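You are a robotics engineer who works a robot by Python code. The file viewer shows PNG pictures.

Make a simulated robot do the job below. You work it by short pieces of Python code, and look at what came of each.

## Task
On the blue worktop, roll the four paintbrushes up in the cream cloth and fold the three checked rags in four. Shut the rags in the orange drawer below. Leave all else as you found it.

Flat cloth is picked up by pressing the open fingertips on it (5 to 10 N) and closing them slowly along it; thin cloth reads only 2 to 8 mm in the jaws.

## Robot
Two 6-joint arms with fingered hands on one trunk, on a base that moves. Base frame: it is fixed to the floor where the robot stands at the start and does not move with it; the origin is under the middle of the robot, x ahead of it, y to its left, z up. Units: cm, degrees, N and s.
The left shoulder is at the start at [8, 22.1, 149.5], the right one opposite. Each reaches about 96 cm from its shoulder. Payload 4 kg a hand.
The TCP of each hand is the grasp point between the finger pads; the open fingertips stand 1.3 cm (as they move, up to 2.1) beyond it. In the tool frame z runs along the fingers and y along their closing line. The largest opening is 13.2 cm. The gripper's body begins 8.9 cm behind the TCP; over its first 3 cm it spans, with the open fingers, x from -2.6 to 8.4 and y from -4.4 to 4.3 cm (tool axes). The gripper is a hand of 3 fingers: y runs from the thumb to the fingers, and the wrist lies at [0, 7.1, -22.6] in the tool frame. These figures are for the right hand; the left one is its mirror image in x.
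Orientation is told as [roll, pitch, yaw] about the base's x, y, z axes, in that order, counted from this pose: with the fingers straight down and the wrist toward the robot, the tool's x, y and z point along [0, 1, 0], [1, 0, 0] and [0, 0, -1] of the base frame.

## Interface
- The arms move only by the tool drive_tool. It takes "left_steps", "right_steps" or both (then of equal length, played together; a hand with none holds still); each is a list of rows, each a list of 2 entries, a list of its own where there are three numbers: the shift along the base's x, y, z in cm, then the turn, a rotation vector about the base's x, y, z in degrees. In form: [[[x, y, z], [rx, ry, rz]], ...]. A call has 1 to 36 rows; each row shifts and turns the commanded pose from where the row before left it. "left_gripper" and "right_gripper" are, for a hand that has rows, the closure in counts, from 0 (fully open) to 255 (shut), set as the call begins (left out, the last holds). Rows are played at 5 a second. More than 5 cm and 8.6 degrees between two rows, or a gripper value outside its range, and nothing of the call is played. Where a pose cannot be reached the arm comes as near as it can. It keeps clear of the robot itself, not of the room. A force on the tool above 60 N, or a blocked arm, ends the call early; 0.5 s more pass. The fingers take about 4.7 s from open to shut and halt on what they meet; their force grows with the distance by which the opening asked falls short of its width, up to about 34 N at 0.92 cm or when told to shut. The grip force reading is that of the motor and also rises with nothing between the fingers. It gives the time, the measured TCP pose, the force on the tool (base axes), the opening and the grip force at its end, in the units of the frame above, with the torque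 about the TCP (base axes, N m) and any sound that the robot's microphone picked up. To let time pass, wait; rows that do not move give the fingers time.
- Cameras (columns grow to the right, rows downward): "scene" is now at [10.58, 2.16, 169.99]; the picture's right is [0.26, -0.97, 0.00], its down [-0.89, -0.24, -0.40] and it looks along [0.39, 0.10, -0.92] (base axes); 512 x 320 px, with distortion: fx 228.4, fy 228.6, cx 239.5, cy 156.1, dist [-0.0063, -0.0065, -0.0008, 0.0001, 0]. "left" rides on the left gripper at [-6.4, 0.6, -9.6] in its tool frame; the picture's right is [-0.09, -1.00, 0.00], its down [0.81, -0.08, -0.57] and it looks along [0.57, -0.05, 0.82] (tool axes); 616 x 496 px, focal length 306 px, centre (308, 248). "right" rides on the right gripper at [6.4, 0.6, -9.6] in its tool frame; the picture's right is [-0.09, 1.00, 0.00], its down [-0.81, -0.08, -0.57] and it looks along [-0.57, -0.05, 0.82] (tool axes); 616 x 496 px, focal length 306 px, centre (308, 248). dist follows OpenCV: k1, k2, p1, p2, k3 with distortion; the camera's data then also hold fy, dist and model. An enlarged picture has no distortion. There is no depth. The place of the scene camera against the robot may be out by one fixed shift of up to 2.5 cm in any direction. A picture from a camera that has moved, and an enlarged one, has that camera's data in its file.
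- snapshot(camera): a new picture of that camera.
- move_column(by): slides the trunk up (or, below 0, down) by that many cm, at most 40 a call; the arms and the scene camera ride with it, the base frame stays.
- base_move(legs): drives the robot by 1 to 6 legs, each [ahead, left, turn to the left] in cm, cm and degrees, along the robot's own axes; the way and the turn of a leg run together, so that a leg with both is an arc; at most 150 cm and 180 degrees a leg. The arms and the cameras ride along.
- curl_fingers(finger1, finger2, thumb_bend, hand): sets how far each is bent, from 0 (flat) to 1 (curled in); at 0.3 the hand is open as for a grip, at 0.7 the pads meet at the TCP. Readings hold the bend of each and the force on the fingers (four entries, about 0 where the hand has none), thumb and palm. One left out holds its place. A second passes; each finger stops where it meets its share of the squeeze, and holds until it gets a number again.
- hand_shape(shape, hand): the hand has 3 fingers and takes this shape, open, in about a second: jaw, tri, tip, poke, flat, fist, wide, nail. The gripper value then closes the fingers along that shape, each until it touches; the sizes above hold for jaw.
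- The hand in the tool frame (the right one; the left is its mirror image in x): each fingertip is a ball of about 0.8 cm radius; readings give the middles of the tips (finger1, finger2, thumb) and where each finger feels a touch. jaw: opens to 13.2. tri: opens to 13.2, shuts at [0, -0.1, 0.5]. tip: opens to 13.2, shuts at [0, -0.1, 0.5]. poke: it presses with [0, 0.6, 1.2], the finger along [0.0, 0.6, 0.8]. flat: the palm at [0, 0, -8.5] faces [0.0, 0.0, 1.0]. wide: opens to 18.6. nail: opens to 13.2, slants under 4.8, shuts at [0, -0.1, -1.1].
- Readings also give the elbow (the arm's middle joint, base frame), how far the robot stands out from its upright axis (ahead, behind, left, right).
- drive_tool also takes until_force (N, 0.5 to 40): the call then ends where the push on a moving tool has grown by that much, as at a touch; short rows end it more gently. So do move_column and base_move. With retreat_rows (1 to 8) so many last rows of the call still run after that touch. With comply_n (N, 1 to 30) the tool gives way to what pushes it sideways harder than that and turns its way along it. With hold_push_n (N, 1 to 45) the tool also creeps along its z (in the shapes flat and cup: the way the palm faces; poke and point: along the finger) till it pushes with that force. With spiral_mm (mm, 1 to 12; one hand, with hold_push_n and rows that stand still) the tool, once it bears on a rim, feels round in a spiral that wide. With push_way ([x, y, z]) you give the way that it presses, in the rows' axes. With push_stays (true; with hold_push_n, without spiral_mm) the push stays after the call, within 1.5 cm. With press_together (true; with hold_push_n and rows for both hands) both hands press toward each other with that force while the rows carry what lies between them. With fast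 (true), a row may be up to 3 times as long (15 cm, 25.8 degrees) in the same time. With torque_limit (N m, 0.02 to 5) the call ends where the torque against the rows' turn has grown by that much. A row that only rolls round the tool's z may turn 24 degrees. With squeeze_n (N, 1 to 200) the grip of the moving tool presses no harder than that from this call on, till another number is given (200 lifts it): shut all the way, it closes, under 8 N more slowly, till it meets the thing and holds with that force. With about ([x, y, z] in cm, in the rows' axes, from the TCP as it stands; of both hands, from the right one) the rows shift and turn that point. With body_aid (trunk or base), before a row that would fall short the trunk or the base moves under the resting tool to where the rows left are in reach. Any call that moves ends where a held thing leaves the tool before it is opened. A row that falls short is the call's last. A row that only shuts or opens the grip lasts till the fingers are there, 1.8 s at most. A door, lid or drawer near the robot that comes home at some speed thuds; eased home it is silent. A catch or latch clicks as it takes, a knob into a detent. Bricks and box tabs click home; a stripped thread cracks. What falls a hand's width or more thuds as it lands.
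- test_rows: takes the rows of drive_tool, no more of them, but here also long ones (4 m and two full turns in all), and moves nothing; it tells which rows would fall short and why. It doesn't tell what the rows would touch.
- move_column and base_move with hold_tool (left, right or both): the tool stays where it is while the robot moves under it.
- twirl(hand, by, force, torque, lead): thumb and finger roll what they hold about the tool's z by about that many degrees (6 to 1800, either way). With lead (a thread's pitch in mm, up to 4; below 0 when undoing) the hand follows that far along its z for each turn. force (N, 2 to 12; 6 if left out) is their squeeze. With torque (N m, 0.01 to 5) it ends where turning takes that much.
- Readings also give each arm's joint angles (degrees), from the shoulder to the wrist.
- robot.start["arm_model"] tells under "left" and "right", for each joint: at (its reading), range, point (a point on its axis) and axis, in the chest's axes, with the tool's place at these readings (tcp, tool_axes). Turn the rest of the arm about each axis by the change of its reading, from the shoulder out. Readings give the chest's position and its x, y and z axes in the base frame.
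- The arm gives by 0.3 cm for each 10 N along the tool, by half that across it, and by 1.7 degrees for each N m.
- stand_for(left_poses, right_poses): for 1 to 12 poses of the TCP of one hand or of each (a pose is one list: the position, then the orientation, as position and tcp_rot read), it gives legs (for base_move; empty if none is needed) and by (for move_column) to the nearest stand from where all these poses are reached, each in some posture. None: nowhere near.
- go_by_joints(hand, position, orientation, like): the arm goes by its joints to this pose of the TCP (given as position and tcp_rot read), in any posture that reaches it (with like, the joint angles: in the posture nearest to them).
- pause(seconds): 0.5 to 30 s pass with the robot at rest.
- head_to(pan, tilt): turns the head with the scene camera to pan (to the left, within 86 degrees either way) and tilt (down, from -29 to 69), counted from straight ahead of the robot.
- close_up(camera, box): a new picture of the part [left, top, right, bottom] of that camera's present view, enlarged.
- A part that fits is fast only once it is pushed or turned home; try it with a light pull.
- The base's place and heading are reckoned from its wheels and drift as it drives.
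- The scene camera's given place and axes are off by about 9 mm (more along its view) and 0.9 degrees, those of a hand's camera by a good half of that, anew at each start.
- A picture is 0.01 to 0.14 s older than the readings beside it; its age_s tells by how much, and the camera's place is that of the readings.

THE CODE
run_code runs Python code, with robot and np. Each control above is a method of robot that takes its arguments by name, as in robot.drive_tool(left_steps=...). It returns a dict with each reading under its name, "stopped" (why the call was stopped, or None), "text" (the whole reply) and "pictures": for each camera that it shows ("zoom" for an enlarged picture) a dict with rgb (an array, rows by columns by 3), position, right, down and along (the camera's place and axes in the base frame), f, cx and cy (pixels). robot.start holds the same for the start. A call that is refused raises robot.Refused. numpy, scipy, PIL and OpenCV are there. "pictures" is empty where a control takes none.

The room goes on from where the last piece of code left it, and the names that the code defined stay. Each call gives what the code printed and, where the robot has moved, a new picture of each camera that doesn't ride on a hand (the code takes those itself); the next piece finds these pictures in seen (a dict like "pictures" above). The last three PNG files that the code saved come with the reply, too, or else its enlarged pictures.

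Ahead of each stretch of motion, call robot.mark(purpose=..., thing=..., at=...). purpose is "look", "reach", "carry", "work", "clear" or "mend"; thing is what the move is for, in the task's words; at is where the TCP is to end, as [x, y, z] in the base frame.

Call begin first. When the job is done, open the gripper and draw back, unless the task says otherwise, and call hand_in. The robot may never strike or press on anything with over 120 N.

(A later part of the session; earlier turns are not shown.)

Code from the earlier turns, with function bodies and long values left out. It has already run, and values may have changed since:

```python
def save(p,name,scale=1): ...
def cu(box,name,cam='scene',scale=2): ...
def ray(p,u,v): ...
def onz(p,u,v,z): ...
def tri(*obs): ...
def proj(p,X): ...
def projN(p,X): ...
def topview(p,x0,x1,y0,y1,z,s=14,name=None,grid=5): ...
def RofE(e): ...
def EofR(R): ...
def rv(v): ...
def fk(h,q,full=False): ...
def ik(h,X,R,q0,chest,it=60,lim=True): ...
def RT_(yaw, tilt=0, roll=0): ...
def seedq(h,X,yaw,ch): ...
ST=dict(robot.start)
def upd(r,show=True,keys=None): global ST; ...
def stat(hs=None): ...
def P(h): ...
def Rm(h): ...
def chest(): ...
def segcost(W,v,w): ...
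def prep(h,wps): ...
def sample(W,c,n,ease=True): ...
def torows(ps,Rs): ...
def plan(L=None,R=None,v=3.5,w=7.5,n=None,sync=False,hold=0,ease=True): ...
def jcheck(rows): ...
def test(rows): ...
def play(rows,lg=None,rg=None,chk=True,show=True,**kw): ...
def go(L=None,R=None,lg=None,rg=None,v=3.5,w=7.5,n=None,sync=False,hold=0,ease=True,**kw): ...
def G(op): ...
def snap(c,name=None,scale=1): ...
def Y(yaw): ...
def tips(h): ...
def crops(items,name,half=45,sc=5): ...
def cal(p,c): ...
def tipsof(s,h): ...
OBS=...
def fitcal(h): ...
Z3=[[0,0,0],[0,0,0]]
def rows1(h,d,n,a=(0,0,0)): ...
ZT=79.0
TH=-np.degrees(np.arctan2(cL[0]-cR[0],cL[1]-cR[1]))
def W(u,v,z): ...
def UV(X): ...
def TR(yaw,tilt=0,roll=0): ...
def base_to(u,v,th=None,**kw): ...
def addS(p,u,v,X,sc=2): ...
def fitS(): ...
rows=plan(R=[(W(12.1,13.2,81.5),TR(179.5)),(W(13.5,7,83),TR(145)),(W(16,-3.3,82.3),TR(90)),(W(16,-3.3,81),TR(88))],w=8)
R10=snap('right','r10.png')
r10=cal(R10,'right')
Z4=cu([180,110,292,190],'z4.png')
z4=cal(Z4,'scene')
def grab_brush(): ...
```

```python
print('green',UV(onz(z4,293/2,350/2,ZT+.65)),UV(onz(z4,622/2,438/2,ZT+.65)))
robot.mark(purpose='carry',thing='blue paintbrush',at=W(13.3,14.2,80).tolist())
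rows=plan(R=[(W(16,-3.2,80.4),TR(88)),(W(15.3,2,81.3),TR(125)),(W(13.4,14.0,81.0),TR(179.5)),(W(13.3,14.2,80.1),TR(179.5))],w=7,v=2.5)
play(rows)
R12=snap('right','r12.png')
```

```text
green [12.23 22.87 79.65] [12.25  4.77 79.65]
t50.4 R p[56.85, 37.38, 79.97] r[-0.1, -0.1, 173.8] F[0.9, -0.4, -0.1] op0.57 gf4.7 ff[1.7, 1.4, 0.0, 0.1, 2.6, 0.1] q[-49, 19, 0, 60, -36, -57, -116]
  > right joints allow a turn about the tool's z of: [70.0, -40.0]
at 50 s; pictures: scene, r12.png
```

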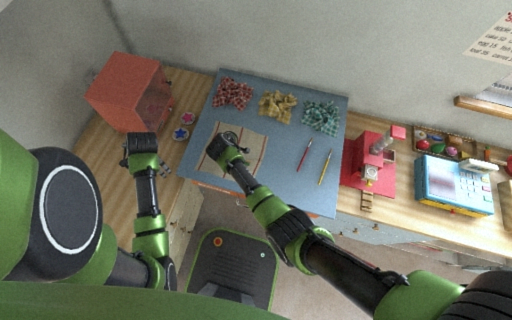

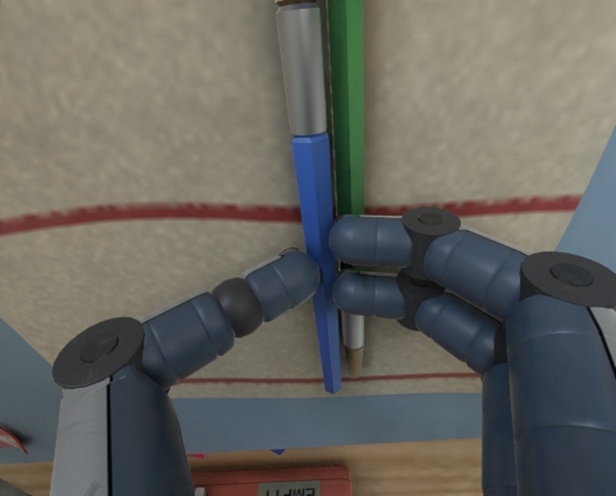

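```python
play({'right':[Z3]*3},rg=G(2.2),chk=False,show=False)
robot.mark(purpose='reach',thing='red paintbrush',at=W(23.5,-16.85,79).tolist())
rows=plan(R=[(W(13.3,14.1,82),TR(179.5)),(W(17,2,83.5),TR(135)),(W(23.5,-16.85,82.5),TR(80)),(W(23.5,-16.85,81),TR(78.2))],w=8)
jcheck(rows); play(rows)
R13=snap('right','r13.png'); r13=cal(R13,'right')
Z5=cu([180,110,292,190],'z5.png'); z5=cal(Z5,'scene')
```

```text
> right joints allow a turn about the tool's z of: [70.0, -40.0]
  jc right 16 min [ -49.   16.    0.   51.  -40.  -98. -118.] max [-14.  26.   0.  70. -35. -59. -62.] minabsJ6 59.0 err 0.0
t55.7 R p[64.12, 5.48, 81.06] r[0.0, -0.1, 72.7] F[0.1, -0.5, 0.3] op2.21 gf0.0 ff[0.1, 0.0, 0.1, 0.1, 0.1, 0.1] q[-14, 25, 0, 53, -36, -97, -62]
  > right joints allow a turn about the tool's z of: [240.0, -100.0]
at 56 s; pictures: scene, r13.png, z5.png
```

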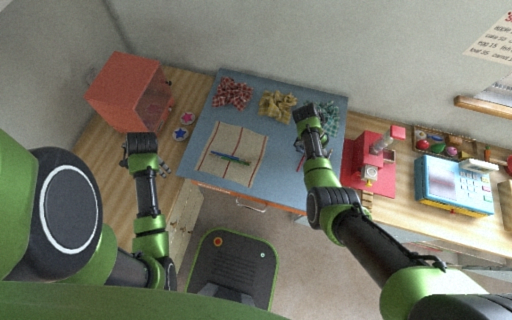

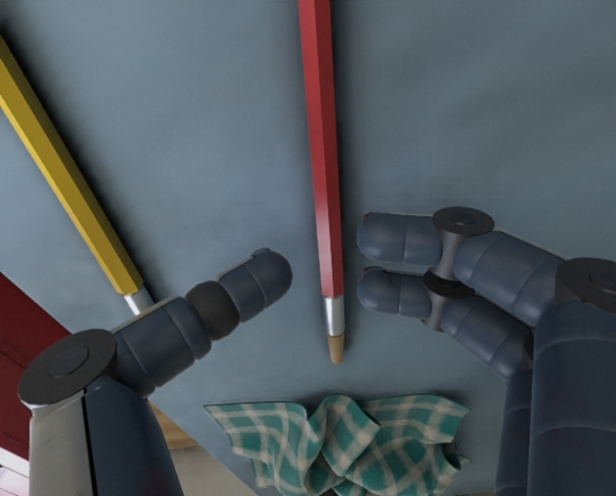

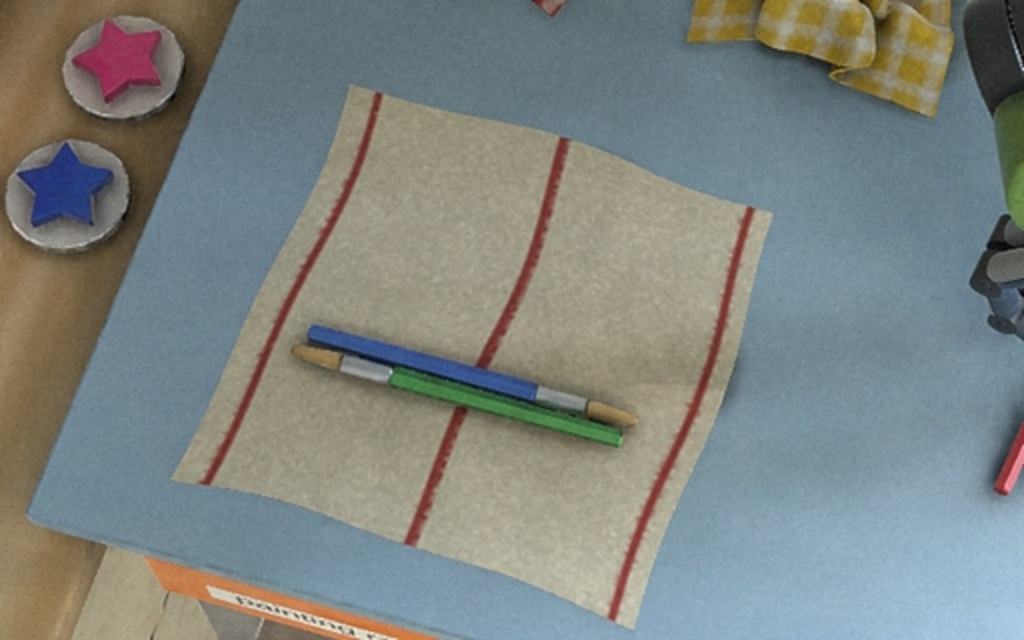

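```python
print('red',[UV(onz(r13,u,v,ZT+.5)) for u,v in [(315,0),(332,296),(337,363)]])
print('yel',[UV(onz(r13,u,v,ZT+.5)) for u,v in [(0,55),(131,291)]])
print('blue',UV(onz(z5,309/2,333/2,ZT+.65)),UV(onz(z5,636/2,421/2,ZT+.65)),'green',UV(onz(z5,293/2,350/2,ZT+.65)),UV(onz(z5,622/2,438/2,ZT+.65)))
grab_brush()
if ST['right_opening']>.3:
    robot.mark(purpose='carry',thing='red paintbrush',at=W(14.5,13.3,80).tolist())
    rows=plan(R=[(W(23.4,-16.7,80.4),TR(78.2)),(W(20,-5,81.3),TR(120)),(W(14.7,13.0,81.0),TR(179.5)),(W(14.55,13.2,80.1),TR(179.5))],w=7,v=2.8)
    play(rows)
R14=snap('right','r14.png')
```

```text
red [array([ 16.42, -15.12,  79.5 ]), array([ 27.45, -17.47,  79.5 ]), array([ 32.82, -18.54,  79.5 ])]
yel [array([ 14.9 , -24.47,  79.5 ]), array([ 24.26, -26.57,  79.5 ])]
blue [13.42 22.34 79.65] [13.39  4.27 79.65] green [12.24 22.84 79.65] [12.26  4.74 79.65]
STOPPED: stopped in row 9 (right hand): the force on the tool changed by as much as was asked; the commanded pose now lies on the row's line, as far along as the tool got
  > right joints allow a turn about the tool's z of: [50.0, -100.0]
  > stopped in row 9 (right hand): the force on the tool changed by as much as was asked; the commanded pose now lies on the row's line, as far along as the tool got
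t59.7 R p[64.11, 5.5, 78.77] r[0.0, -0.1, 72.8] F[0.6, -0.1, 2.8] op0.71 gf5.6 ff[2.5, 1.5, 0.0, 0.1, 4.3, 0.1] q[-14, 27, 0, 46, -35, -92, -59]
  > right joints allow a turn about the tool's z of: [40.0, -100.0]
[[1.24, 1.1, -1.08], [-1.21, 1.1, -1.08], [0.04, -1.25, -1.33]]
t63.8 R p[58.05, 36.31, 80.04] r[-0.1, -0.1, 173.6] F[0.6, -0.5, 0.5] op0.55 gf4.6 ff[2.0, 1.4, 0.0, 0.0, 3.0, 0.0] q[-47, 19, 0, 60, -36, -56, -117]
  > right joints allow a turn about the tool's z of: [70.0, -30.0]
at 64 s; pictures: scene, r14.png
```

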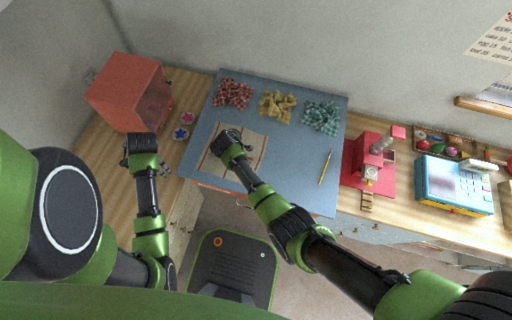

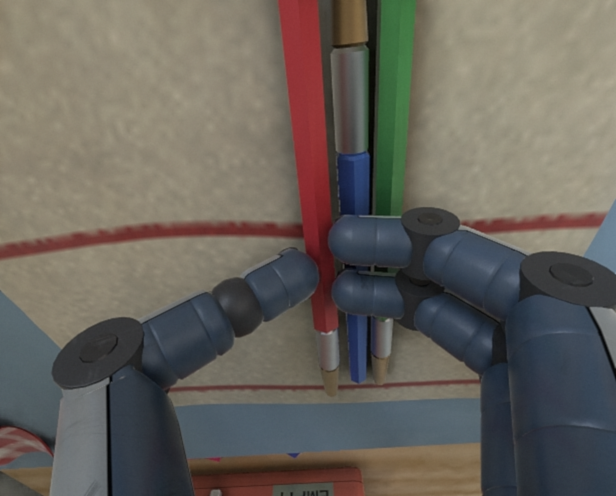

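```python
play({'right':[Z3]*3},rg=G(2.2),chk=False,show=False)
robot.mark(purpose='reach',thing='yellow paintbrush',at=W(20.1,-25.65,79).tolist())
rows=plan(R=[(W(14.5,13.1,82),TR(179.5)),(W(17,-4,83.5),TR(135)),(W(20.1,-25.65,82.5),TR(79)),(W(20.1,-25.65,81),TR(77.4))],w=8,v=4)
jcheck(rows); play(rows)
R15=snap('right','r15.png'); r15=cal(R15,'right')
Z6=cu([180,110,292,190],'z6.png'); z6=cal(Z6,'scene')
```

```text
> right joints allow a turn about the tool's z of: [70.0, -30.0]
  jc right 16 min [ -47.    9.    0.   64.  -40.  -96. -120.] max [ -5.  19.   0.  79. -34. -58. -71.] minabsJ6 58.0 err 0.0
t69.8 R p[59.9, -3.0, 80.99] r[-0.1, 0.4, 72.2] F[0.7, -0.3, -0.2] op2.18 gf0.1 ff[0.0, 0.1, 0.0, 0.0, 0.0, 0.0] q[-5, 16, 0, 67, -38, -95, -72]
  > right joints allow a turn about the tool's z of: [60.0, -90.0]
at 70 s; pictures: scene, r15.png, z6.png
```

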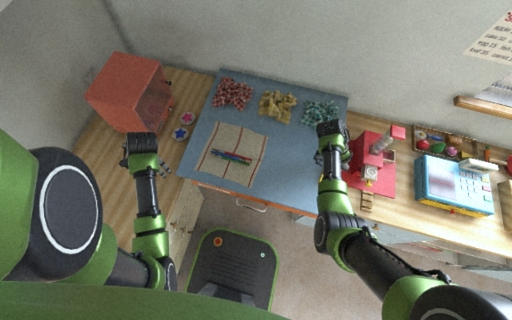

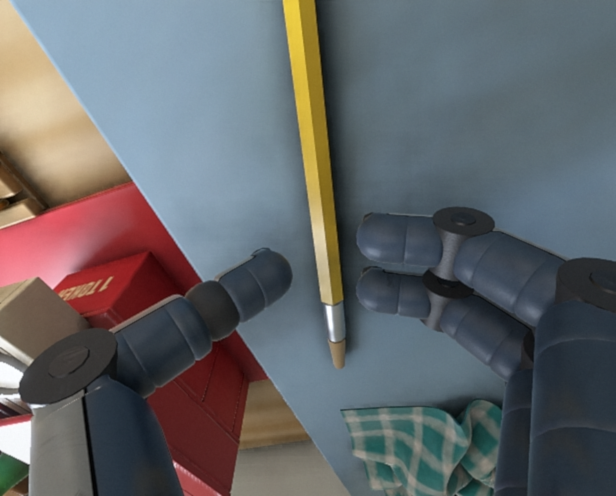

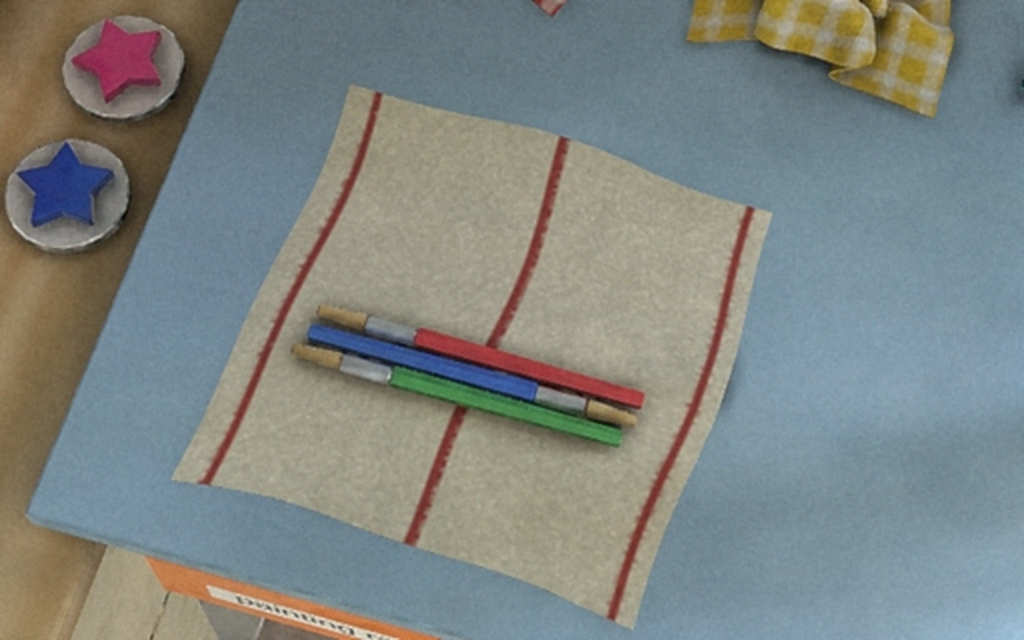

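```python
print('yel',[UV(onz(r15,u,v,ZT+.5)) for u,v in [(299,0),(333,303),(340,368)]])
print('red',UV(onz(z6,318/2,313/2,ZT+.65)),UV(onz(z6,643/2,400/2,ZT+.65)))
grab_brush()
if ST['right_opening']>.3:
    robot.mark(purpose='carry',thing='yellow paintbrush',at=W(14.0,13.0,80.1).tolist())
    rows=plan(R=[(W(20.1,-25.4,80.4),TR(77.4)),(W(18,-10,81.5),TR(115)),(W(14.1,12.8,81.4),TR(179.7)),(W(13.95,13.0,80.15),TR(179.7))],w=7,v=3.2)
    play(rows)
R16=snap('right','r16.png')
```

```text
yel [array([ 12.91, -24.33,  79.5 ]), array([ 24.48, -26.42,  79.5 ]), array([ 29.9 , -27.41,  79.5 ])]
red [14.66 22.24 79.65] [14.63  4.2  79.65]
STOPPED: stopped in row 9 (right hand): the force on the tool changed by as much as was asked; the commanded pose now lies on the row's line, as far along as the tool got
  > right joints allow a turn about the tool's z of: [250.0, -90.0]
  > stopped in row 9 (right hand): the force on the tool changed by as much as was asked; the commanded pose now lies on the row's line, as far along as the tool got
t73.5 R p[59.92, -3.0, 78.77] r[-0.2, 0.4, 72.3] F[0.2, -0.2, 2.6] op0.7 gf4.8 ff[1.3, 2.6, 0.1, 0.1, 4.4, 0.1] q[-5, 17, 0, 61, -38, -92, -69]
  > right joints allow a turn about the tool's z of: [250.0, -90.0]
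[[1.19, 1.11, -1.13], [-1.25, 1.03, -1.16], [0.05, -1.22, -1.31]]
t77.7 R p[57.43, 36.23, 80.1] r[0.3, -0.2, 174.1] F[0.2, -0.5, 2.7] op0.49 gf5.0 ff[1.8, 1.6, 0.0, 0.1, 4.3, 0.0] q[-48, 18, 0, 62, -35, -56, -118]
  > right joints allow a turn about the tool's z of: [70.0, -30.0]
at 78 s; pictures: scene, r16.png
```

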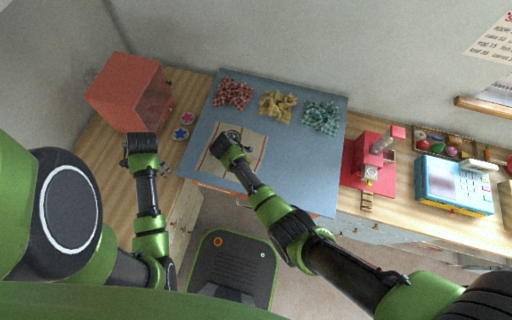

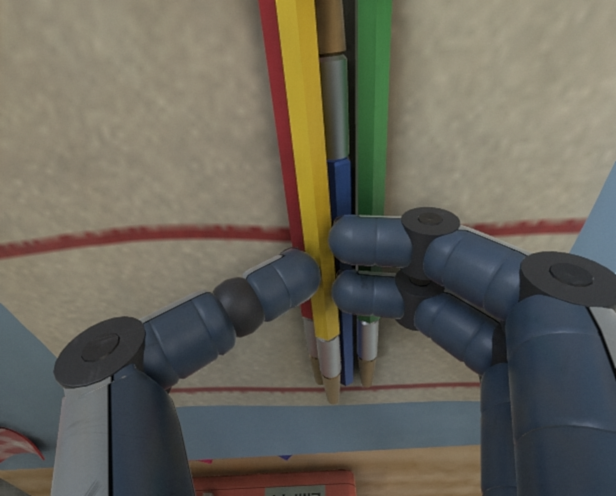

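```python
robot.mark(purpose='clear',thing='yellow paintbrush',at=W(6,6,85).tolist())
play({'right':[[[0,0,.15],[0,0,0]],[[0,0,.15],[0,0,0]],Z3]},rg=G(1.8),chk=False,show=False)
rows=plan(R=[(W(13.8,12.8,83),TR(179.7)),(W(6,6,85.5),TR(180))],v=2.5)
play(rows)
upd(robot.hand_shape(shape='jaw',hand='right'),keys=['right'])
R17=snap('right','r17.png'); r17=cal(R17,'right')
Z7=cu([180,110,292,190],'z7.png'); z7=cal(Z7,'scene')
# plan check for the winding
cp,cR=chest()
for dz in (-8,-11,-14):
  ch=(cp+[0,0,dz],cR)
  for h,v,yaw,roll in (('left',17.7,-171,-10),('right',8.7,180,10)):
    q=np.array(ST[h+'_joint angles']); out=[]
    q,e=ik(h,W(12,v,83),TR(-150 if h=='left' else 180),q,ch,lim=False)
    for t in (0,-20,-45,-20,0,30,55,65):
        q,e=ik(h,W(12,v,83),TR(yaw,t,roll),q,ch,lim=False)
        if t in(-45,0,30,55,65): out.append(f"{t}:{q[[1,3,4,5,6]].round(0).astype(int).tolist()}"+('!' if e>.1 else ''))
    print(dz,h,' '.join(out[1:]))
```

```text
> right joints allow a turn about the tool's z of: [70.0, -30.0]
t81.4 R p[48.88, 29.85, 85.54] r[0.1, 0.0, 174.1] F[0.9, -0.1, -0.7] op1.75 gf0.1 ff[0.0, 0.0, 0.0, 0.1, 0.1, 0.1] q[-49, -1, 0, 95, -32, -69, -125]
  > right joints allow a turn about the tool's z of: [80.0, -30.0]
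t82.3 R p[48.91, 29.87, 85.52] r[0.1, -0.1, 174.1] F[1.4, -0.3, -1.0] op13.13 gf0.1 ff[0.1, 0.0, 0.0, 0.0, 0.1, 0.1] q[-49, -1, 0, 95, -32, -69, -125]
-8 left -45:[-30, 108, 2, 6, -169] 0:[-11, 114, 1, -63, -166] 30:[8, 94, 2, -93, -166] 55:[23, 66, 2, -104, -165] 65:[31, 49, 2, -105, -165]
-8 right -45:[-7, 91, -89, -51, -78] 0:[5, 97, -21, -66, -132] 30:[20, 77, 1, -85, -141] 55:[37, 42, 14, -89, -146] 65:[55, 4, 18, -78, -152]!
-11 left -45:[-31, 114, 8, 2, -175] 0:[-10, 118, 1, -69, -166] 30:[8, 99, 2, -98, -166] 55:[23, 72, 2, -110, -165] 65:[29, 57, 2, -111, -165]
-11 right -45:[-8, 97, -85, -51, -85] 0:[6, 101, -21, -71, -134] 30:[20, 82, 1, -89, -141] 55:[36, 50, 14, -95, -144] 65:[48, 22, 18, -89, -148]
-14 left -45:[-32, 120, -5, -3, -161] 0:[-9, 122, 1, -74, -166] 30:[10, 102, 2, -102, -165] 55:[23, 76, 2, -115, -165] 65:[28, 63, 3, -117, -165]
-14 right -45:[-9, 102, -81, -52, -91] 0:[7, 105, -20, -76, -135] 30:[21, 86, 1, -94, -141] 55:[35, 57, 14, -101, -143] 65:[43, 38, 18, -99, -145]
at 82 s; pictures: scene, r17.png, z7.png
```

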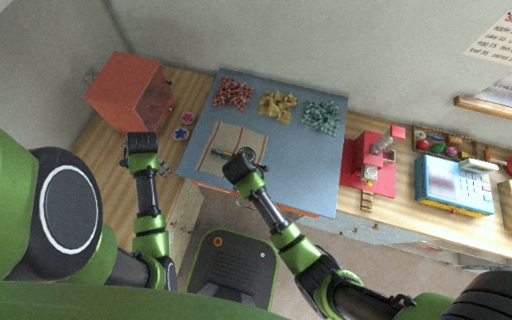

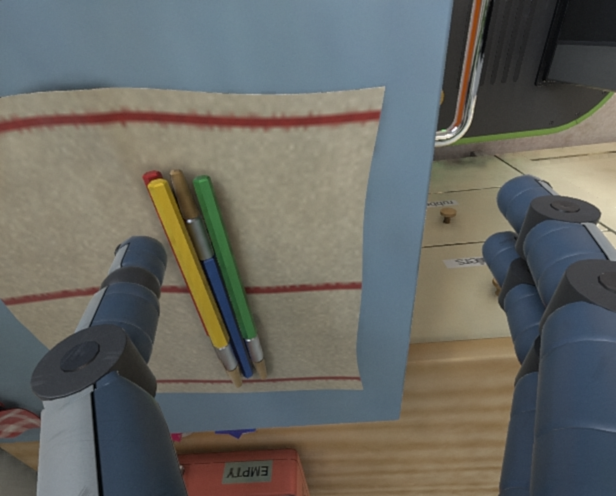

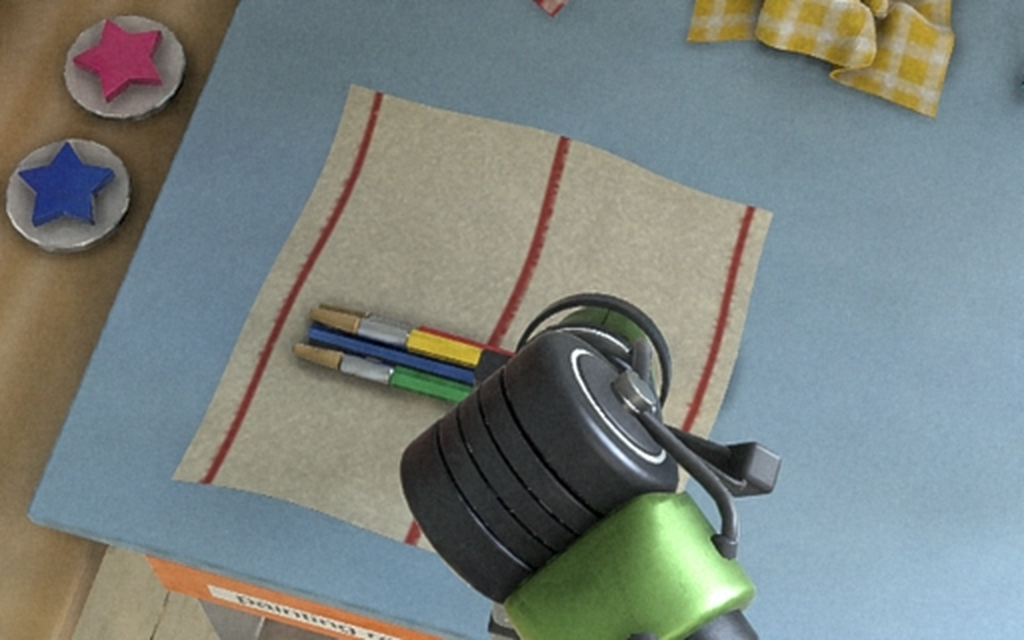

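```python
print([UV(onz(r17,u,v,ZT+.1)) for u,v in [(385,87),(373,160),(364,230),(361,290),(357,345),(362,390)]])
robot.mark(purpose='reach',thing='cream cloth',at=W(4.9,6,80.6).tolist())
upd(robot.move_column(by=-8,hold_tool='both'))
rows=plan(L=[(W(3,27,86),TR(-150)),(W(5.2,21.3,82.8),TR(-166))],R=[(W(5.0,5.8,84.5),TR(180)),(W(4.9,5.8,82.8),TR(180))],n=17,sync=True)
jcheck(rows); print(test(rows))
```

```text
[array([ 2.75,  1.66, 79.1 ]), array([ 3.22,  5.04, 79.1 ]), array([ 3.67,  9.31, 79.1 ]), array([ 3.84, 14.22, 79.1 ]), array([ 4.16, 20.24, 79.1 ]), array([ 3.74, 26.92, 79.1 ])]
t84.1 L p[46.1, 63.89, 89.22] r[-0.1, -0.2, -121.7] F[-0.3, 0.3, 0.5] op13.19 gf0.2 ff[0.0, 0.0, 0.0, 0.1, 0.1, 0.1] q[27, -17, 0, 130, -23, -80, -146]
t84.1 R p[48.88, 29.83, 85.58] r[0.1, -0.1, 174.1] F[0.2, -0.8, -0.2] op13.13 gf0.1 ff[0.0, 0.1, 0.0, 0.0, 0.0, 0.0] q[-49, 0, 0, 107, -30, -81, -132]
  jc left 17 min [  -4.  -23.    0.  122.  -22.  -79. -160.] max [  27.  -17.    0.  131.  -13.  -63. -147.] minabsJ6 63.0 err 0.0
  jc right 17 min [ -50.   -1.    0.  104.  -31.  -81. -132.] max [ -49.    1.    0.  107.  -30.  -77. -129.] minabsJ6 77.0 err 0.0
True
at 84 s; pictures: scene
```

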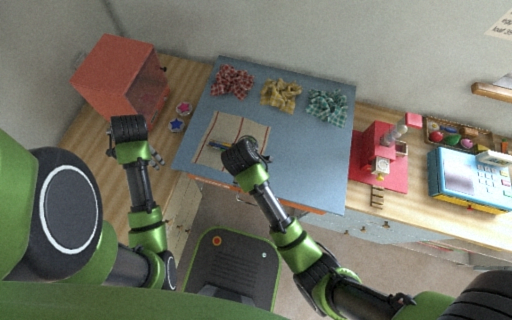

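```python
rows=plan(L=[(W(4,27,86),TR(-150)),(W(6.7,21.3,82.6),TR(-168))],R=[(W(5.9,5.8,84.7),TR(180)),(W(5.9,5.8,82.6),TR(180))],n=18,sync=True)
play(rows,lg=G(2.8),rg=G(2.8))
print(ST['left_fingertips'],ST['right_fingertips'])
R18=snap('right','r18.png'); L4=snap('left','l4.png')
```

```text
t89.0 L p[51.06, 45.07, 82.5] r[0.0, -0.1, -173.4] F[-0.5, 0.2, 0.7] op2.77 gf0.0 ff[0.1, 0.0, 0.1, 0.1, 0.0, 0.0] q[-4, -19, 0, 120, -11, -62, -163]
t89.0 R p[48.73, 29.72, 82.53] r[0.2, -0.2, 174.6] F[0.2, -0.6, 0.6] op2.81 gf0.1 ff[0.0, 0.0, 0.0, 0.1, 0.0, 0.0] q[-49, -1, 0, 103, -30, -76, -130]
  > left joints allow a turn about the tool's z of: [0.0, -90.0]
  > right joints allow a turn about the tool's z of: [60.0, -30.0]
[[-1.21, 2.23, 0.52], [1.19, 2.14, 0.5], [0.03, -2.35, 0.43]] [[1.16, 2.25, 0.47], [-1.18, 2.2, 0.64], [0.04, -2.22, 0.4]]
at 89 s; pictures: scene, r18.png, l4.png
```

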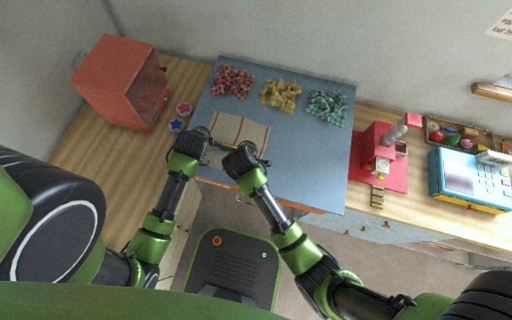

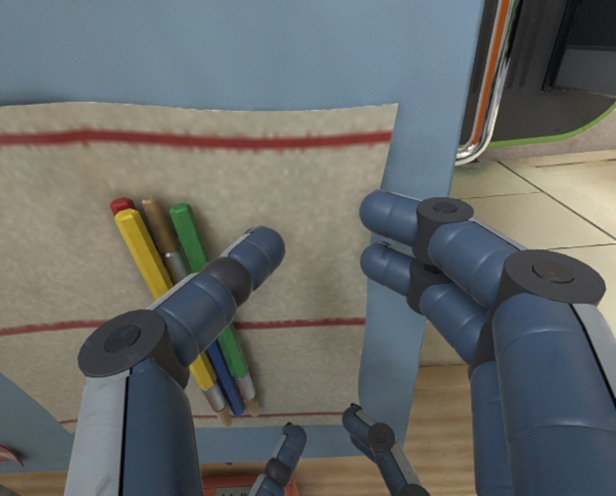

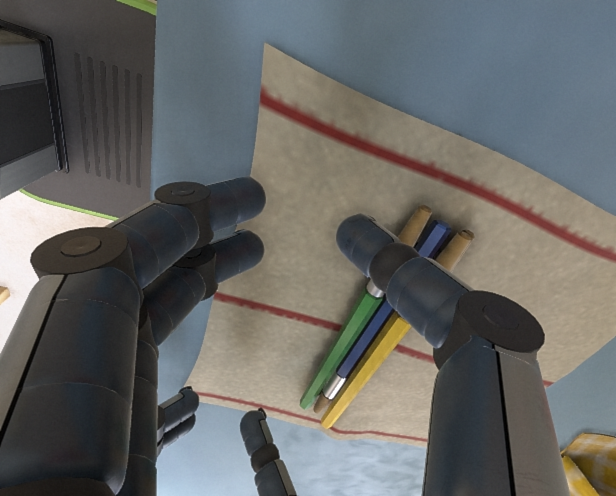

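```python
tr=tips('right'); tl=tips('left')
for X,uv in zip(tr,[(381,212),(381,262),(264,249)]): OBS['right'].append((R18,X,uv))
OBS['right'].append((R18,tl[2],(294,435)))
for X,uv in zip(tl,[(244,199),(243,249),(358,236)]): OBS['left'].append((L4,X,uv))
OBS['left'].append((L4,tr[2],(253,422)))
fitcal('right');fitcal('left')
r18=cal(R18,'right'); l4=cal(L4,'left')
print('R edge',[UV(onz(r18,u,v,ZT+.1)) for u,v in [(398,104),(388,160),(381,190),(366,290)]],[UV(t) for t in tr])
print('L edge',[UV(onz(l4,u,v,ZT+.1)) for u,v in [(266,43),(258,120),(251,176),(214,297)]],[UV(t) for t in tl])
def both(d,n,a=(0,0,0)): return {**rows1('left',d,n,a),**rows1('right',d,n,a)}
play(both([0,0,-2.6],7),until_force=4)
play({'left':[Z3]*5,'right':[Z3]*5},hold_push_n=7,chk=False)
R19=snap('right','r19.png'); L5=snap('left','l5.png')
```

```text
right [-0.62 -0.5   0.11 -0.47  0.03  0.35] [-0.6 -1.  -0.3  2.7  0.   0.1 -3.1 -3.2 -4.6  2.6 -0.9  2.2  5.2 -0.7  0.1 -2.2  4.3 -1.3  0.2  1.6]
left [ 0.4   0.02  0.07 -0.17 -0.29 -0.53] [-1.1  0.1  0.8  2.4 -2.5 -0.4 -1.7 -3.4  2.9  0.7  2.5  0.6 -0.4  0.5]
R edge [array([ 2.7 ,  1.67, 79.1 ]), array([ 2.96,  3.84, 79.1 ]), array([ 3.19,  5.19, 79.1 ]), array([ 3.77, 11.26, 79.1 ])] [array([ 3.63,  4.61, 82.07]), array([ 3.67,  6.95, 81.89]), array([ 8.09,  5.74, 82.12])]
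L edge [array([ 3.71, 26.57, 79.1 ]), array([ 4.  , 23.95, 79.1 ]), array([ 4.21, 21.53, 79.1 ]), array([ 3.66, 13.46, 79.1 ])] [array([ 4.27, 22.  , 81.98]), array([ 4.87, 19.67, 82.  ]), array([ 9.01, 21.75, 82.07])]
t91.0 L p[51.1, 45.15, 80.52] r[0.0, -0.1, -173.4] F[-0.3, 0.1, 0.6] op2.87 gf0.0 ff[0.0, 0.0, 0.0, 0.0, 0.0, 0.0] q[-4, -19, 0, 117, -12, -59, -162]
t91.0 R p[48.77, 29.73, 80.53] r[0.2, -0.2, 174.6] F[0.3, 0.1, 0.0] op2.81 gf0.1 ff[0.0, 0.0, 0.0, 0.0, 0.0, 0.0] q[-49, -1, 0, 100, -31, -73, -128]
STOPPED: stopped in row 7 (left hand): the force on the tool changed by as much as was asked; the commanded pose now lies on the row's line, as far along as the tool got
  > left joints allow a turn about the tool's z of: [0.0, -90.0]
  > right joints allow a turn about the tool's z of: [60.0, -30.0]
  > stopped in row 7 (left hand): the force on the tool changed by as much as was asked; the commanded pose now lies on the row's line, as far along as the tool got
t92.6 L p[51.1, 45.14, 80.53] r[0.0, 0.1, -173.4] F[-0.6, 0.8, 8.1] op2.63 gf0.0 ff[0.0, 0.0, 0.1, 0.0, 0.0, 0.0] q[-4, -19, 0, 117, -12, -59, -162]
t92.6 R p[48.74, 29.74, 80.47] r[0.1, 0.0, 174.6] F[0.2, -0.6, 5.7] op2.81 gf0.1 ff[0.1, 0.0, 0.0, 0.0, 0.0, 0.0] q[-49, -1, 0, 100, -31, -73, -128]
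  > left joints allow a turn about the tool's z of: [0.0, -90.0]
  > right joints allow a turn about the tool's z of: [70.0, -30.0]
at 93 s; pictures: scene, r19.png, l5.png
```

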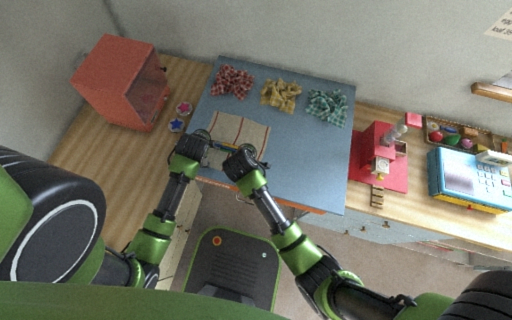

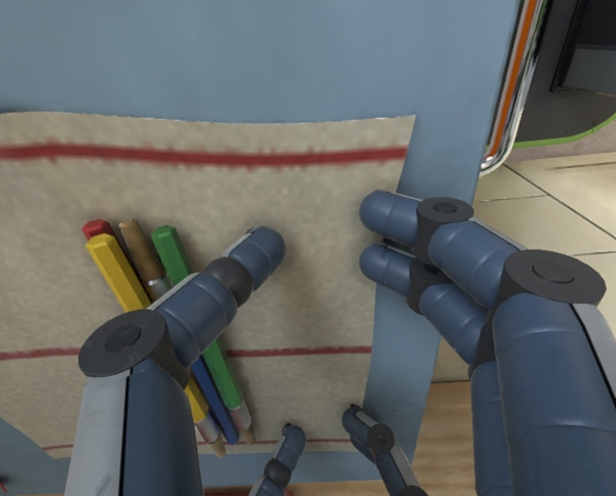

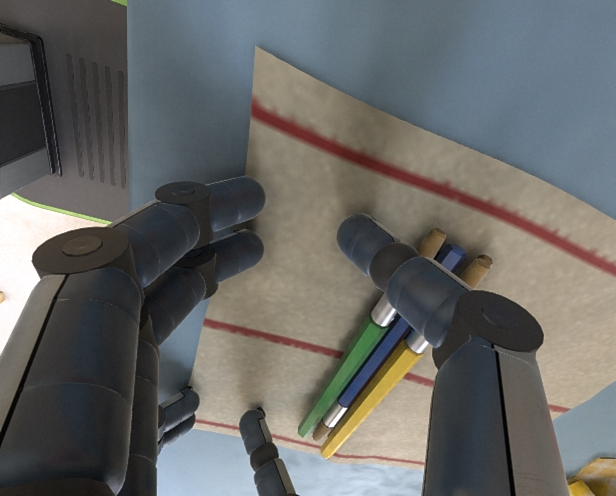

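```python
def cop(h):
    F=rv([0,0,-TH])@np.array(ST[h+'_force']); T=rv([0,0,-TH])@np.array(ST[h+'_wrist_torque'])*100
    return F, np.array([-(T[1]+1.3*F[0])/F[2],(T[0]-1.3*F[1])/F[2]])
for h in ('left','right'): print(ST[h+'_wrist_torque'],cop(h),ST[h+'_fingertips'])
print([k for k in ST if 'touch' in k or 'feel' in k])
```

```text
[-0.05, 0.07, 0.02] (array([-0.67,  0.74,  8.1 ]), array([-0.69, -0.82])) [[-1.21, 2.23, 0.52], [1.19, 2.14, 0.5], [0.03, -2.35, 0.43]]
[-0.02, 0.03, 0.0] (array([ 0.26, -0.58,  5.7 ]), array([-0.55, -0.27])) [[1.16, 2.25, 0.47], [-1.13, 2.2, 0.52], [0.04, -2.22, 0.4]]
['right_touch']
at 93 s; pictures: none, as the robot has not moved
```

```python
play({'left':[Z3]*9,'right':[Z3]*9},lg=255,rg=255,hold_push_n=7,squeeze_n=7,chk=False)
print(ST['left_fingertips'],ST['right_fingertips'])
R20=snap('right','r20.png'); L6=snap('left','l6.png')
```

```text
t96.4 L p[51.08, 45.05, 80.58] r[0.0, 0.2, -173.4] F[-0.8, -0.3, 7.5] op0.0 gf6.9 ff[0.1, 0.1, 0.0, 0.0, 0.0, 0.0] q[-4, -19, 0, 117, -12, -59, -162]
t96.4 R p[48.77, 29.8, 80.55] r[0.0, 0.0, 174.6] F[0.3, 0.6, 6.2] op0.0 gf7.3 ff[0.0, 0.0, 0.0, 0.0, 0.0, 0.0] q[-49, -1, 0, 100, -31, -73, -128]
  > left joints allow a turn about the tool's z of: [0.0, -90.0]
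  > right joints allow a turn about the tool's z of: [60.0, -30.0]
[[-1.23, 0.5, 0.58], [1.18, 0.54, 0.55], [0.01, -0.59, 0.53]] [[1.16, 0.56, 0.66], [-1.2, 0.48, 0.64], [0.01, -0.68, 0.48]]
at 97 s; pictures: scene, r20.png, l6.png
```

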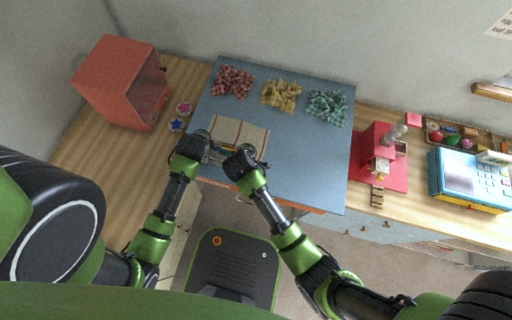

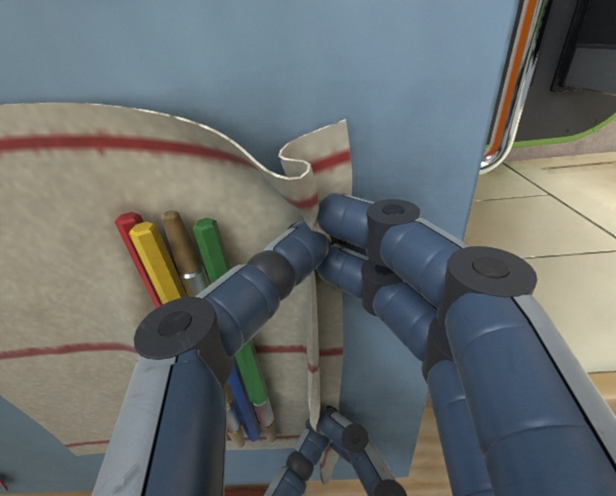

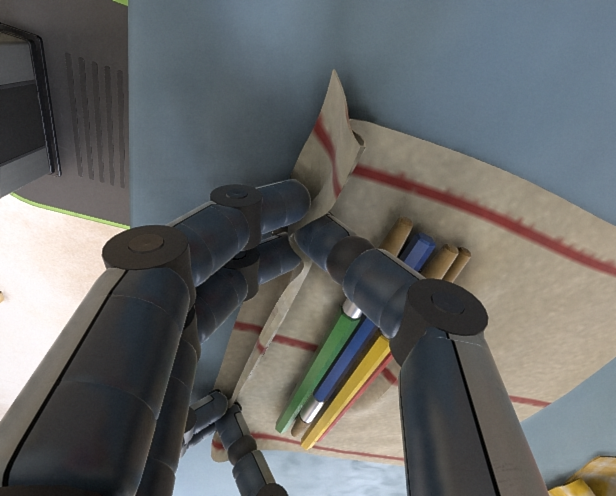

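```python
r20=cal(R20,'right'); l6=cal(L6,'left')
print('green',UV(onz(r20,206,222,ZT+.75)),UV(onz(r20,268,440,ZT+.75)),'red',UV(onz(r20,128,215,ZT+.75)),'L green',UV(onz(l6,405,219,ZT+.75)),'L red',UV(onz(l6,466,250,ZT+.75)))
robot.mark(purpose='work',thing='cream cloth',at=W(14,6,83).tolist())
rows=plan(L=[(W(7.0,21.3,82.0),TR(-168,2)),(W(8.2,21.3,83.4),TR(-168,8)),(W(10.4,21.3,84.0),TR(-168,16))],
          R=[(W(6.3,5.8,82.0),TR(180,2)),(W(7.8,5.8,83.6),TR(180,8)),(W(10.3,5.8,84.3),TR(180,16))],v=1.0,sync=True)
jcheck(rows); play(rows,squeeze_n=15)
R21=snap('right','r21.png'); L7=snap('left','l7.png')
```

```text
green [10.33  4.69 79.75] [11.09 23.05 79.75] red [13.13  4.12 79.75] L green [10.55 22.8  79.75] L red [13.68 22.26 79.75]
  jc left 9 min [  -3.  -19.    0.  109.  -11.  -84. -168.] max [  -2.   -3.    0.  118.   -8.  -60. -163.] minabsJ6 60.0 err 0.0
  jc right 9 min [ -49.   -0.    0.   92.  -30.  -85. -142.] max [ -39.   12.    0.  101.  -15.  -74. -129.] minabsJ6 74.0 err 0.0
t99.2 L p[54.75, 44.74, 83.67] r[-3.1, -15.9, -173.4] F[-0.7, -1.2, 0.0] op0.0 gf15.2 ff[0.1, 0.0, 0.1, 0.0, 0.1, 0.1] q[-3, -3, 0, 110, -8, -83, -168]
t99.2 R p[53.11, 29.23, 83.98] r[0.0, -16.2, 174.6] F[0.8, 0.9, -1.0] op0.0 gf14.9 ff[0.0, 0.0, 0.1, 0.0, 0.0, 0.1] q[-39, 11, 0, 93, -15, -85, -142]
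  > left joints allow a turn about the tool's z of: [0.0, -70.0]
  > right joints allow a turn about the tool's z of: [60.0, -30.0]
at 100 s; pictures: scene, r21.png, l7.png
```

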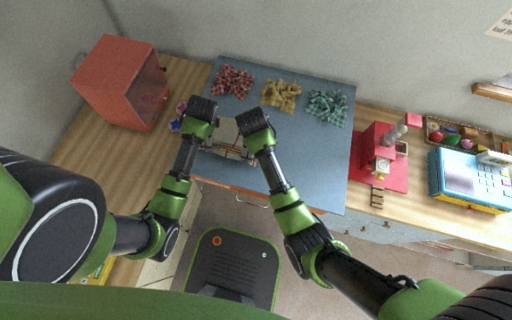

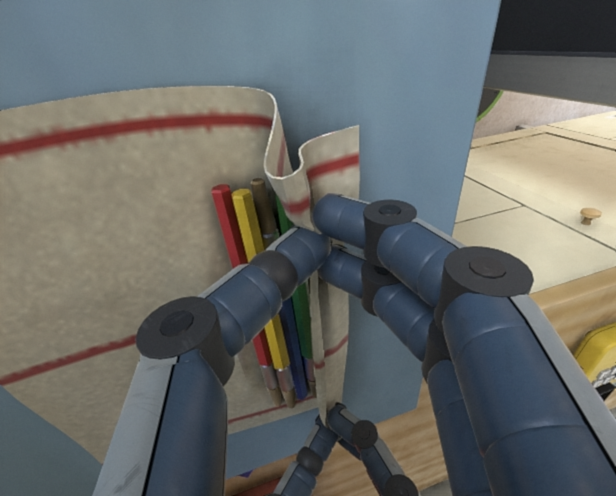

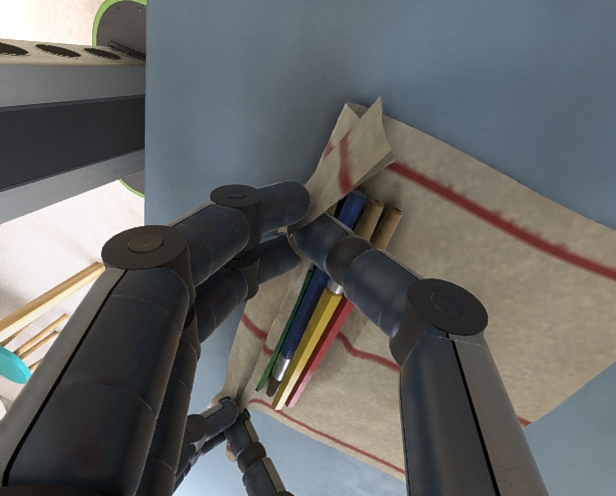

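```python
r21=cal(R21,'right'); l7=cal(L7,'left')
for n,a,b in (('red',(221,188),(283,409)),('yel',(242,193),(276,408)),('blue',(258,180),(271,395))):
    X,e=tri((r21,*a),(l7,*b)); print(n,UV(X),np.round(e,2))
print('L ends',[UV(onz(l7,u,v,ZT+.75)) for u,v in [(358,196),(376,201),(396,210)]])
print('far corners',UV(onz(l7,529,424,ZT+.2)))
a=robot.close_up(camera='right',box=[150,60,450,300])['pictures']['zoom']; save(a,'a.png')
```

```text
red [13.4   3.99 80.33] [0.16 0.16]
yel [12.73  4.27 80.64] [0.04 0.04]
blue [11.95  4.17 79.83] [0. 0.]
L ends [array([11.78, 22.11, 79.75]), array([12.63, 22.23, 79.75]), array([13.63, 22.2 , 79.75])]
far corners [27.17 12.58 79.2 ]
at 103 s; pictures: a.png
```

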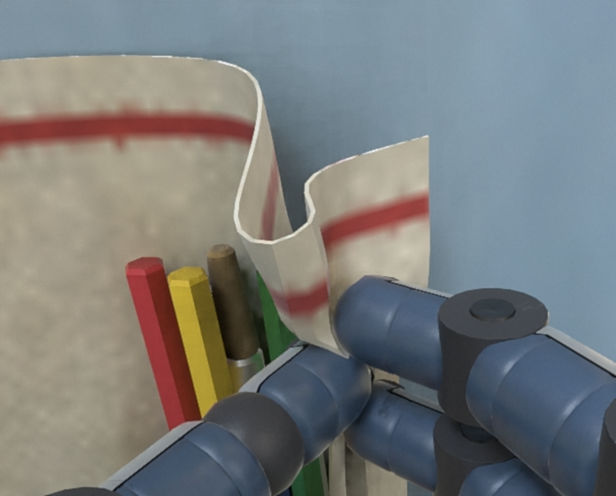

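```python
rows=plan(L=[(W(12.8,21.3,83.5),TR(-168,23)),(W(15.1,21.3,82.2),TR(-168,28))],
          R=[(W(12.8,5.8,83.7),TR(180,23)),(W(15.1,5.8,82.2),TR(180,28))],v=1.0,sync=True)
jcheck(rows); play(rows)
R22=snap('right','r22.png'); L8=snap('left','l8.png')
```

```text
jc left 8 min [  -2.   -2.    0.   89.   -8.  -89. -169.] max [  -2.   11.    0.  108.   -8.  -84. -168.] minabsJ6 84.0 err 0.0
  jc right 8 min [ -38.   13.    0.   70.  -14.  -87. -147.] max [ -32.   24.    0.   91.   -6.  -85. -143.] minabsJ6 85.0 err 0.0
t107.7 L p[59.43, 44.28, 82.18] r[-6.8, -27.1, -171.7] F[-0.7, -1.0, 0.8] op0.0 gf15.0 ff[0.1, 0.0, 0.0, 0.0, 0.0, 0.0] q[-3, 11, 0, 90, -9, -89, -168]
t107.7 R p[57.91, 28.81, 82.11] r[0.2, -27.9, 174.2] F[0.8, 0.1, 0.1] op0.0 gf15.0 ff[0.0, 0.0, 0.1, 0.0, 0.1, 0.0] q[-32, 24, 0, 71, -7, -85, -147]
  > left joints allow a turn about the tool's z of: [0.0, -70.0]
  > right joints allow a turn about the tool's z of: [80.0, -20.0]
at 108 s; pictures: scene, r22.png, l8.png
```

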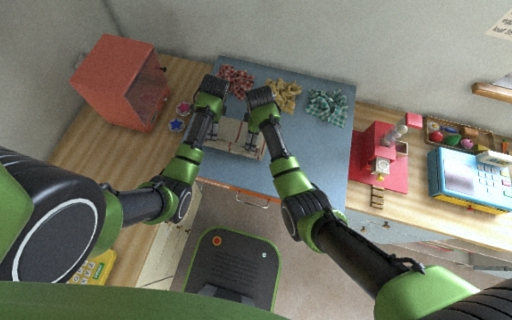

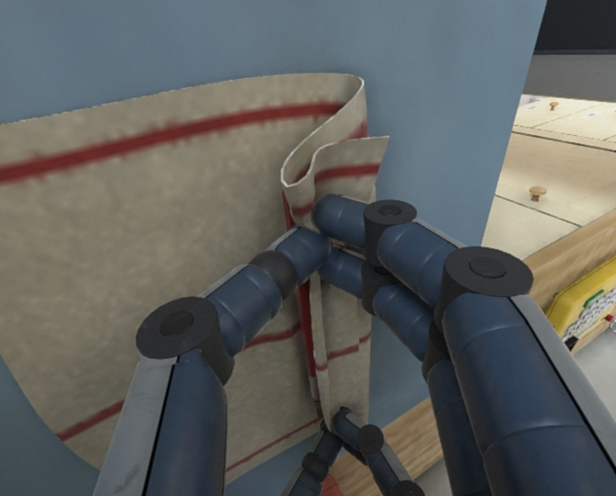

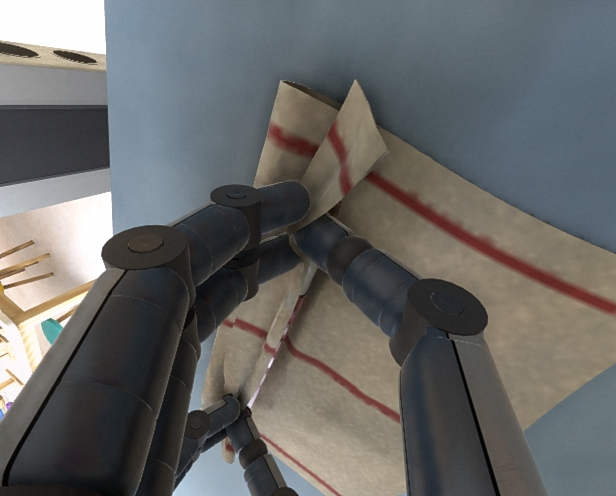

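```python
rows=plan(L=[(W(15.5,21.3,82.5),TR(-168,26)),(W(15.2,21.0,84.0),TR(-168,18)),(W(13.5,19.5,85),TR(-169,5,-5))],
          R=[(W(15.5,5.8,82.5),TR(180,26)),(W(15.2,6.1,84.0),TR(180,18)),(W(13.5,7.6,85),TR(180,5,5))],v=1.0,w=4,sync=True,n=10)
rows={h:[Z3]*2+r for h,r in rows.items()}
jcheck(rows); play(rows,lg=G(6),rg=G(6))
R23=snap('right','r23.png'); L9=snap('left','l9.png')
```

```text
jc left 12 min [  -3.   -5.    0.   89.   -9.  -89. -169.] max [  -2.   11.    0.  113.   -4.  -74. -166.] minabsJ6 74.0 err 0.0
  jc right 12 min [ -40.   10.    0.   70.  -19.  -85. -147.] max [ -32.   24.    0.   95.   -7.  -75. -138.] minabsJ6 75.0 err 0.0
t111.4 L p[57.62, 42.71, 85.03] r[4.3, -5.8, -174.6] F[0.3, 0.0, 0.1] op6.02 gf0.1 ff[0.0, 0.2, 0.0, 0.0, 0.0, 0.0] q[-2, -5, 0, 113, -4, -74, -166]
t111.4 R p[56.42, 30.79, 85.01] r[-4.9, -5.1, 174.6] F[0.9, -1.0, 0.0] op6.08 gf0.1 ff[0.1, 0.0, 0.0, 0.1, 0.0, 0.0] q[-40, 10, 0, 96, -19, -76, -138]
  > left joints allow a turn about the tool's z of: [0.0, -80.0]
  > right joints allow a turn about the tool's z of: [70.0, -30.0]
at 111 s; pictures: scene, r23.png, l9.png
```

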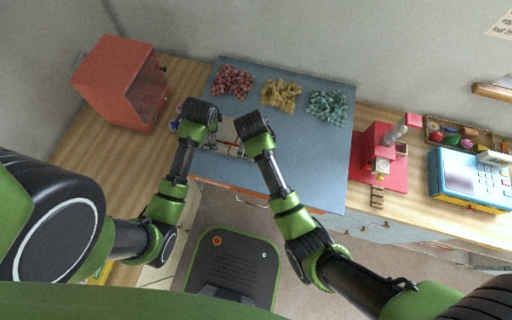

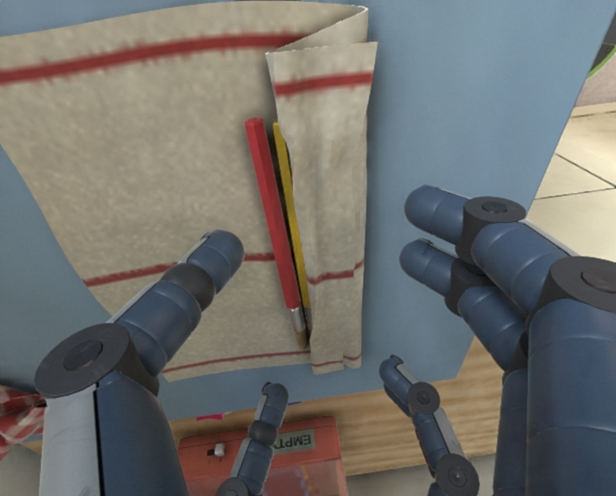

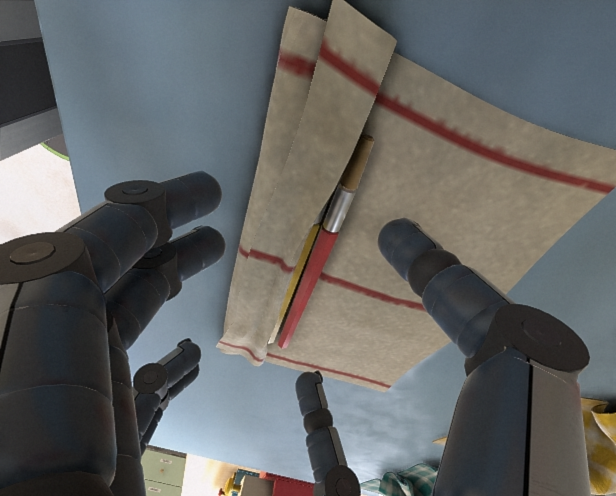

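```python
r23=cal(R23,'right'); l9=cal(L9,'left')
for n,a,b in (('red end',(254,121),(284,346)),('red ferrule',(293,309),(328,230)),('red tip',(303,349),(369,136)),('yel end',(277,124),(275,342)),('mid stripe crease',(308,281),(293,270)),('mid stripe rear',(363,262),(240,250))):
    X,e=tri((r23,*a),(l9,*b)); print(n,UV(X),np.round(e,2))
a=robot.close_up(camera='right',box=[180,0,460,400])['pictures']['zoom']; save(a,'a.png',1.5)
b=robot.close_up(camera='left',box=[180,0,460,400])['pictures']['zoom']; save(b,'b.png',1.5)
Z8=cu([190,115,286,175],'z8.png')
```

```text
red end [15.64  4.22 79.91] [0. 0.]
red ferrule [15.36 16.77 80.08] [0.18 0.18]
red tip [15.32 22.26 79.86] [0.07 0.07]
yel end [14.75  4.46 79.93] [0.07 0.07]
mid stripe crease [14.16 13.6  80.7 ] [0.1 0.1]
mid stripe rear [10.66 13.31 80.04] [0.06 0.06]
at 111 s; pictures: a.png, b.png, z8.png
```

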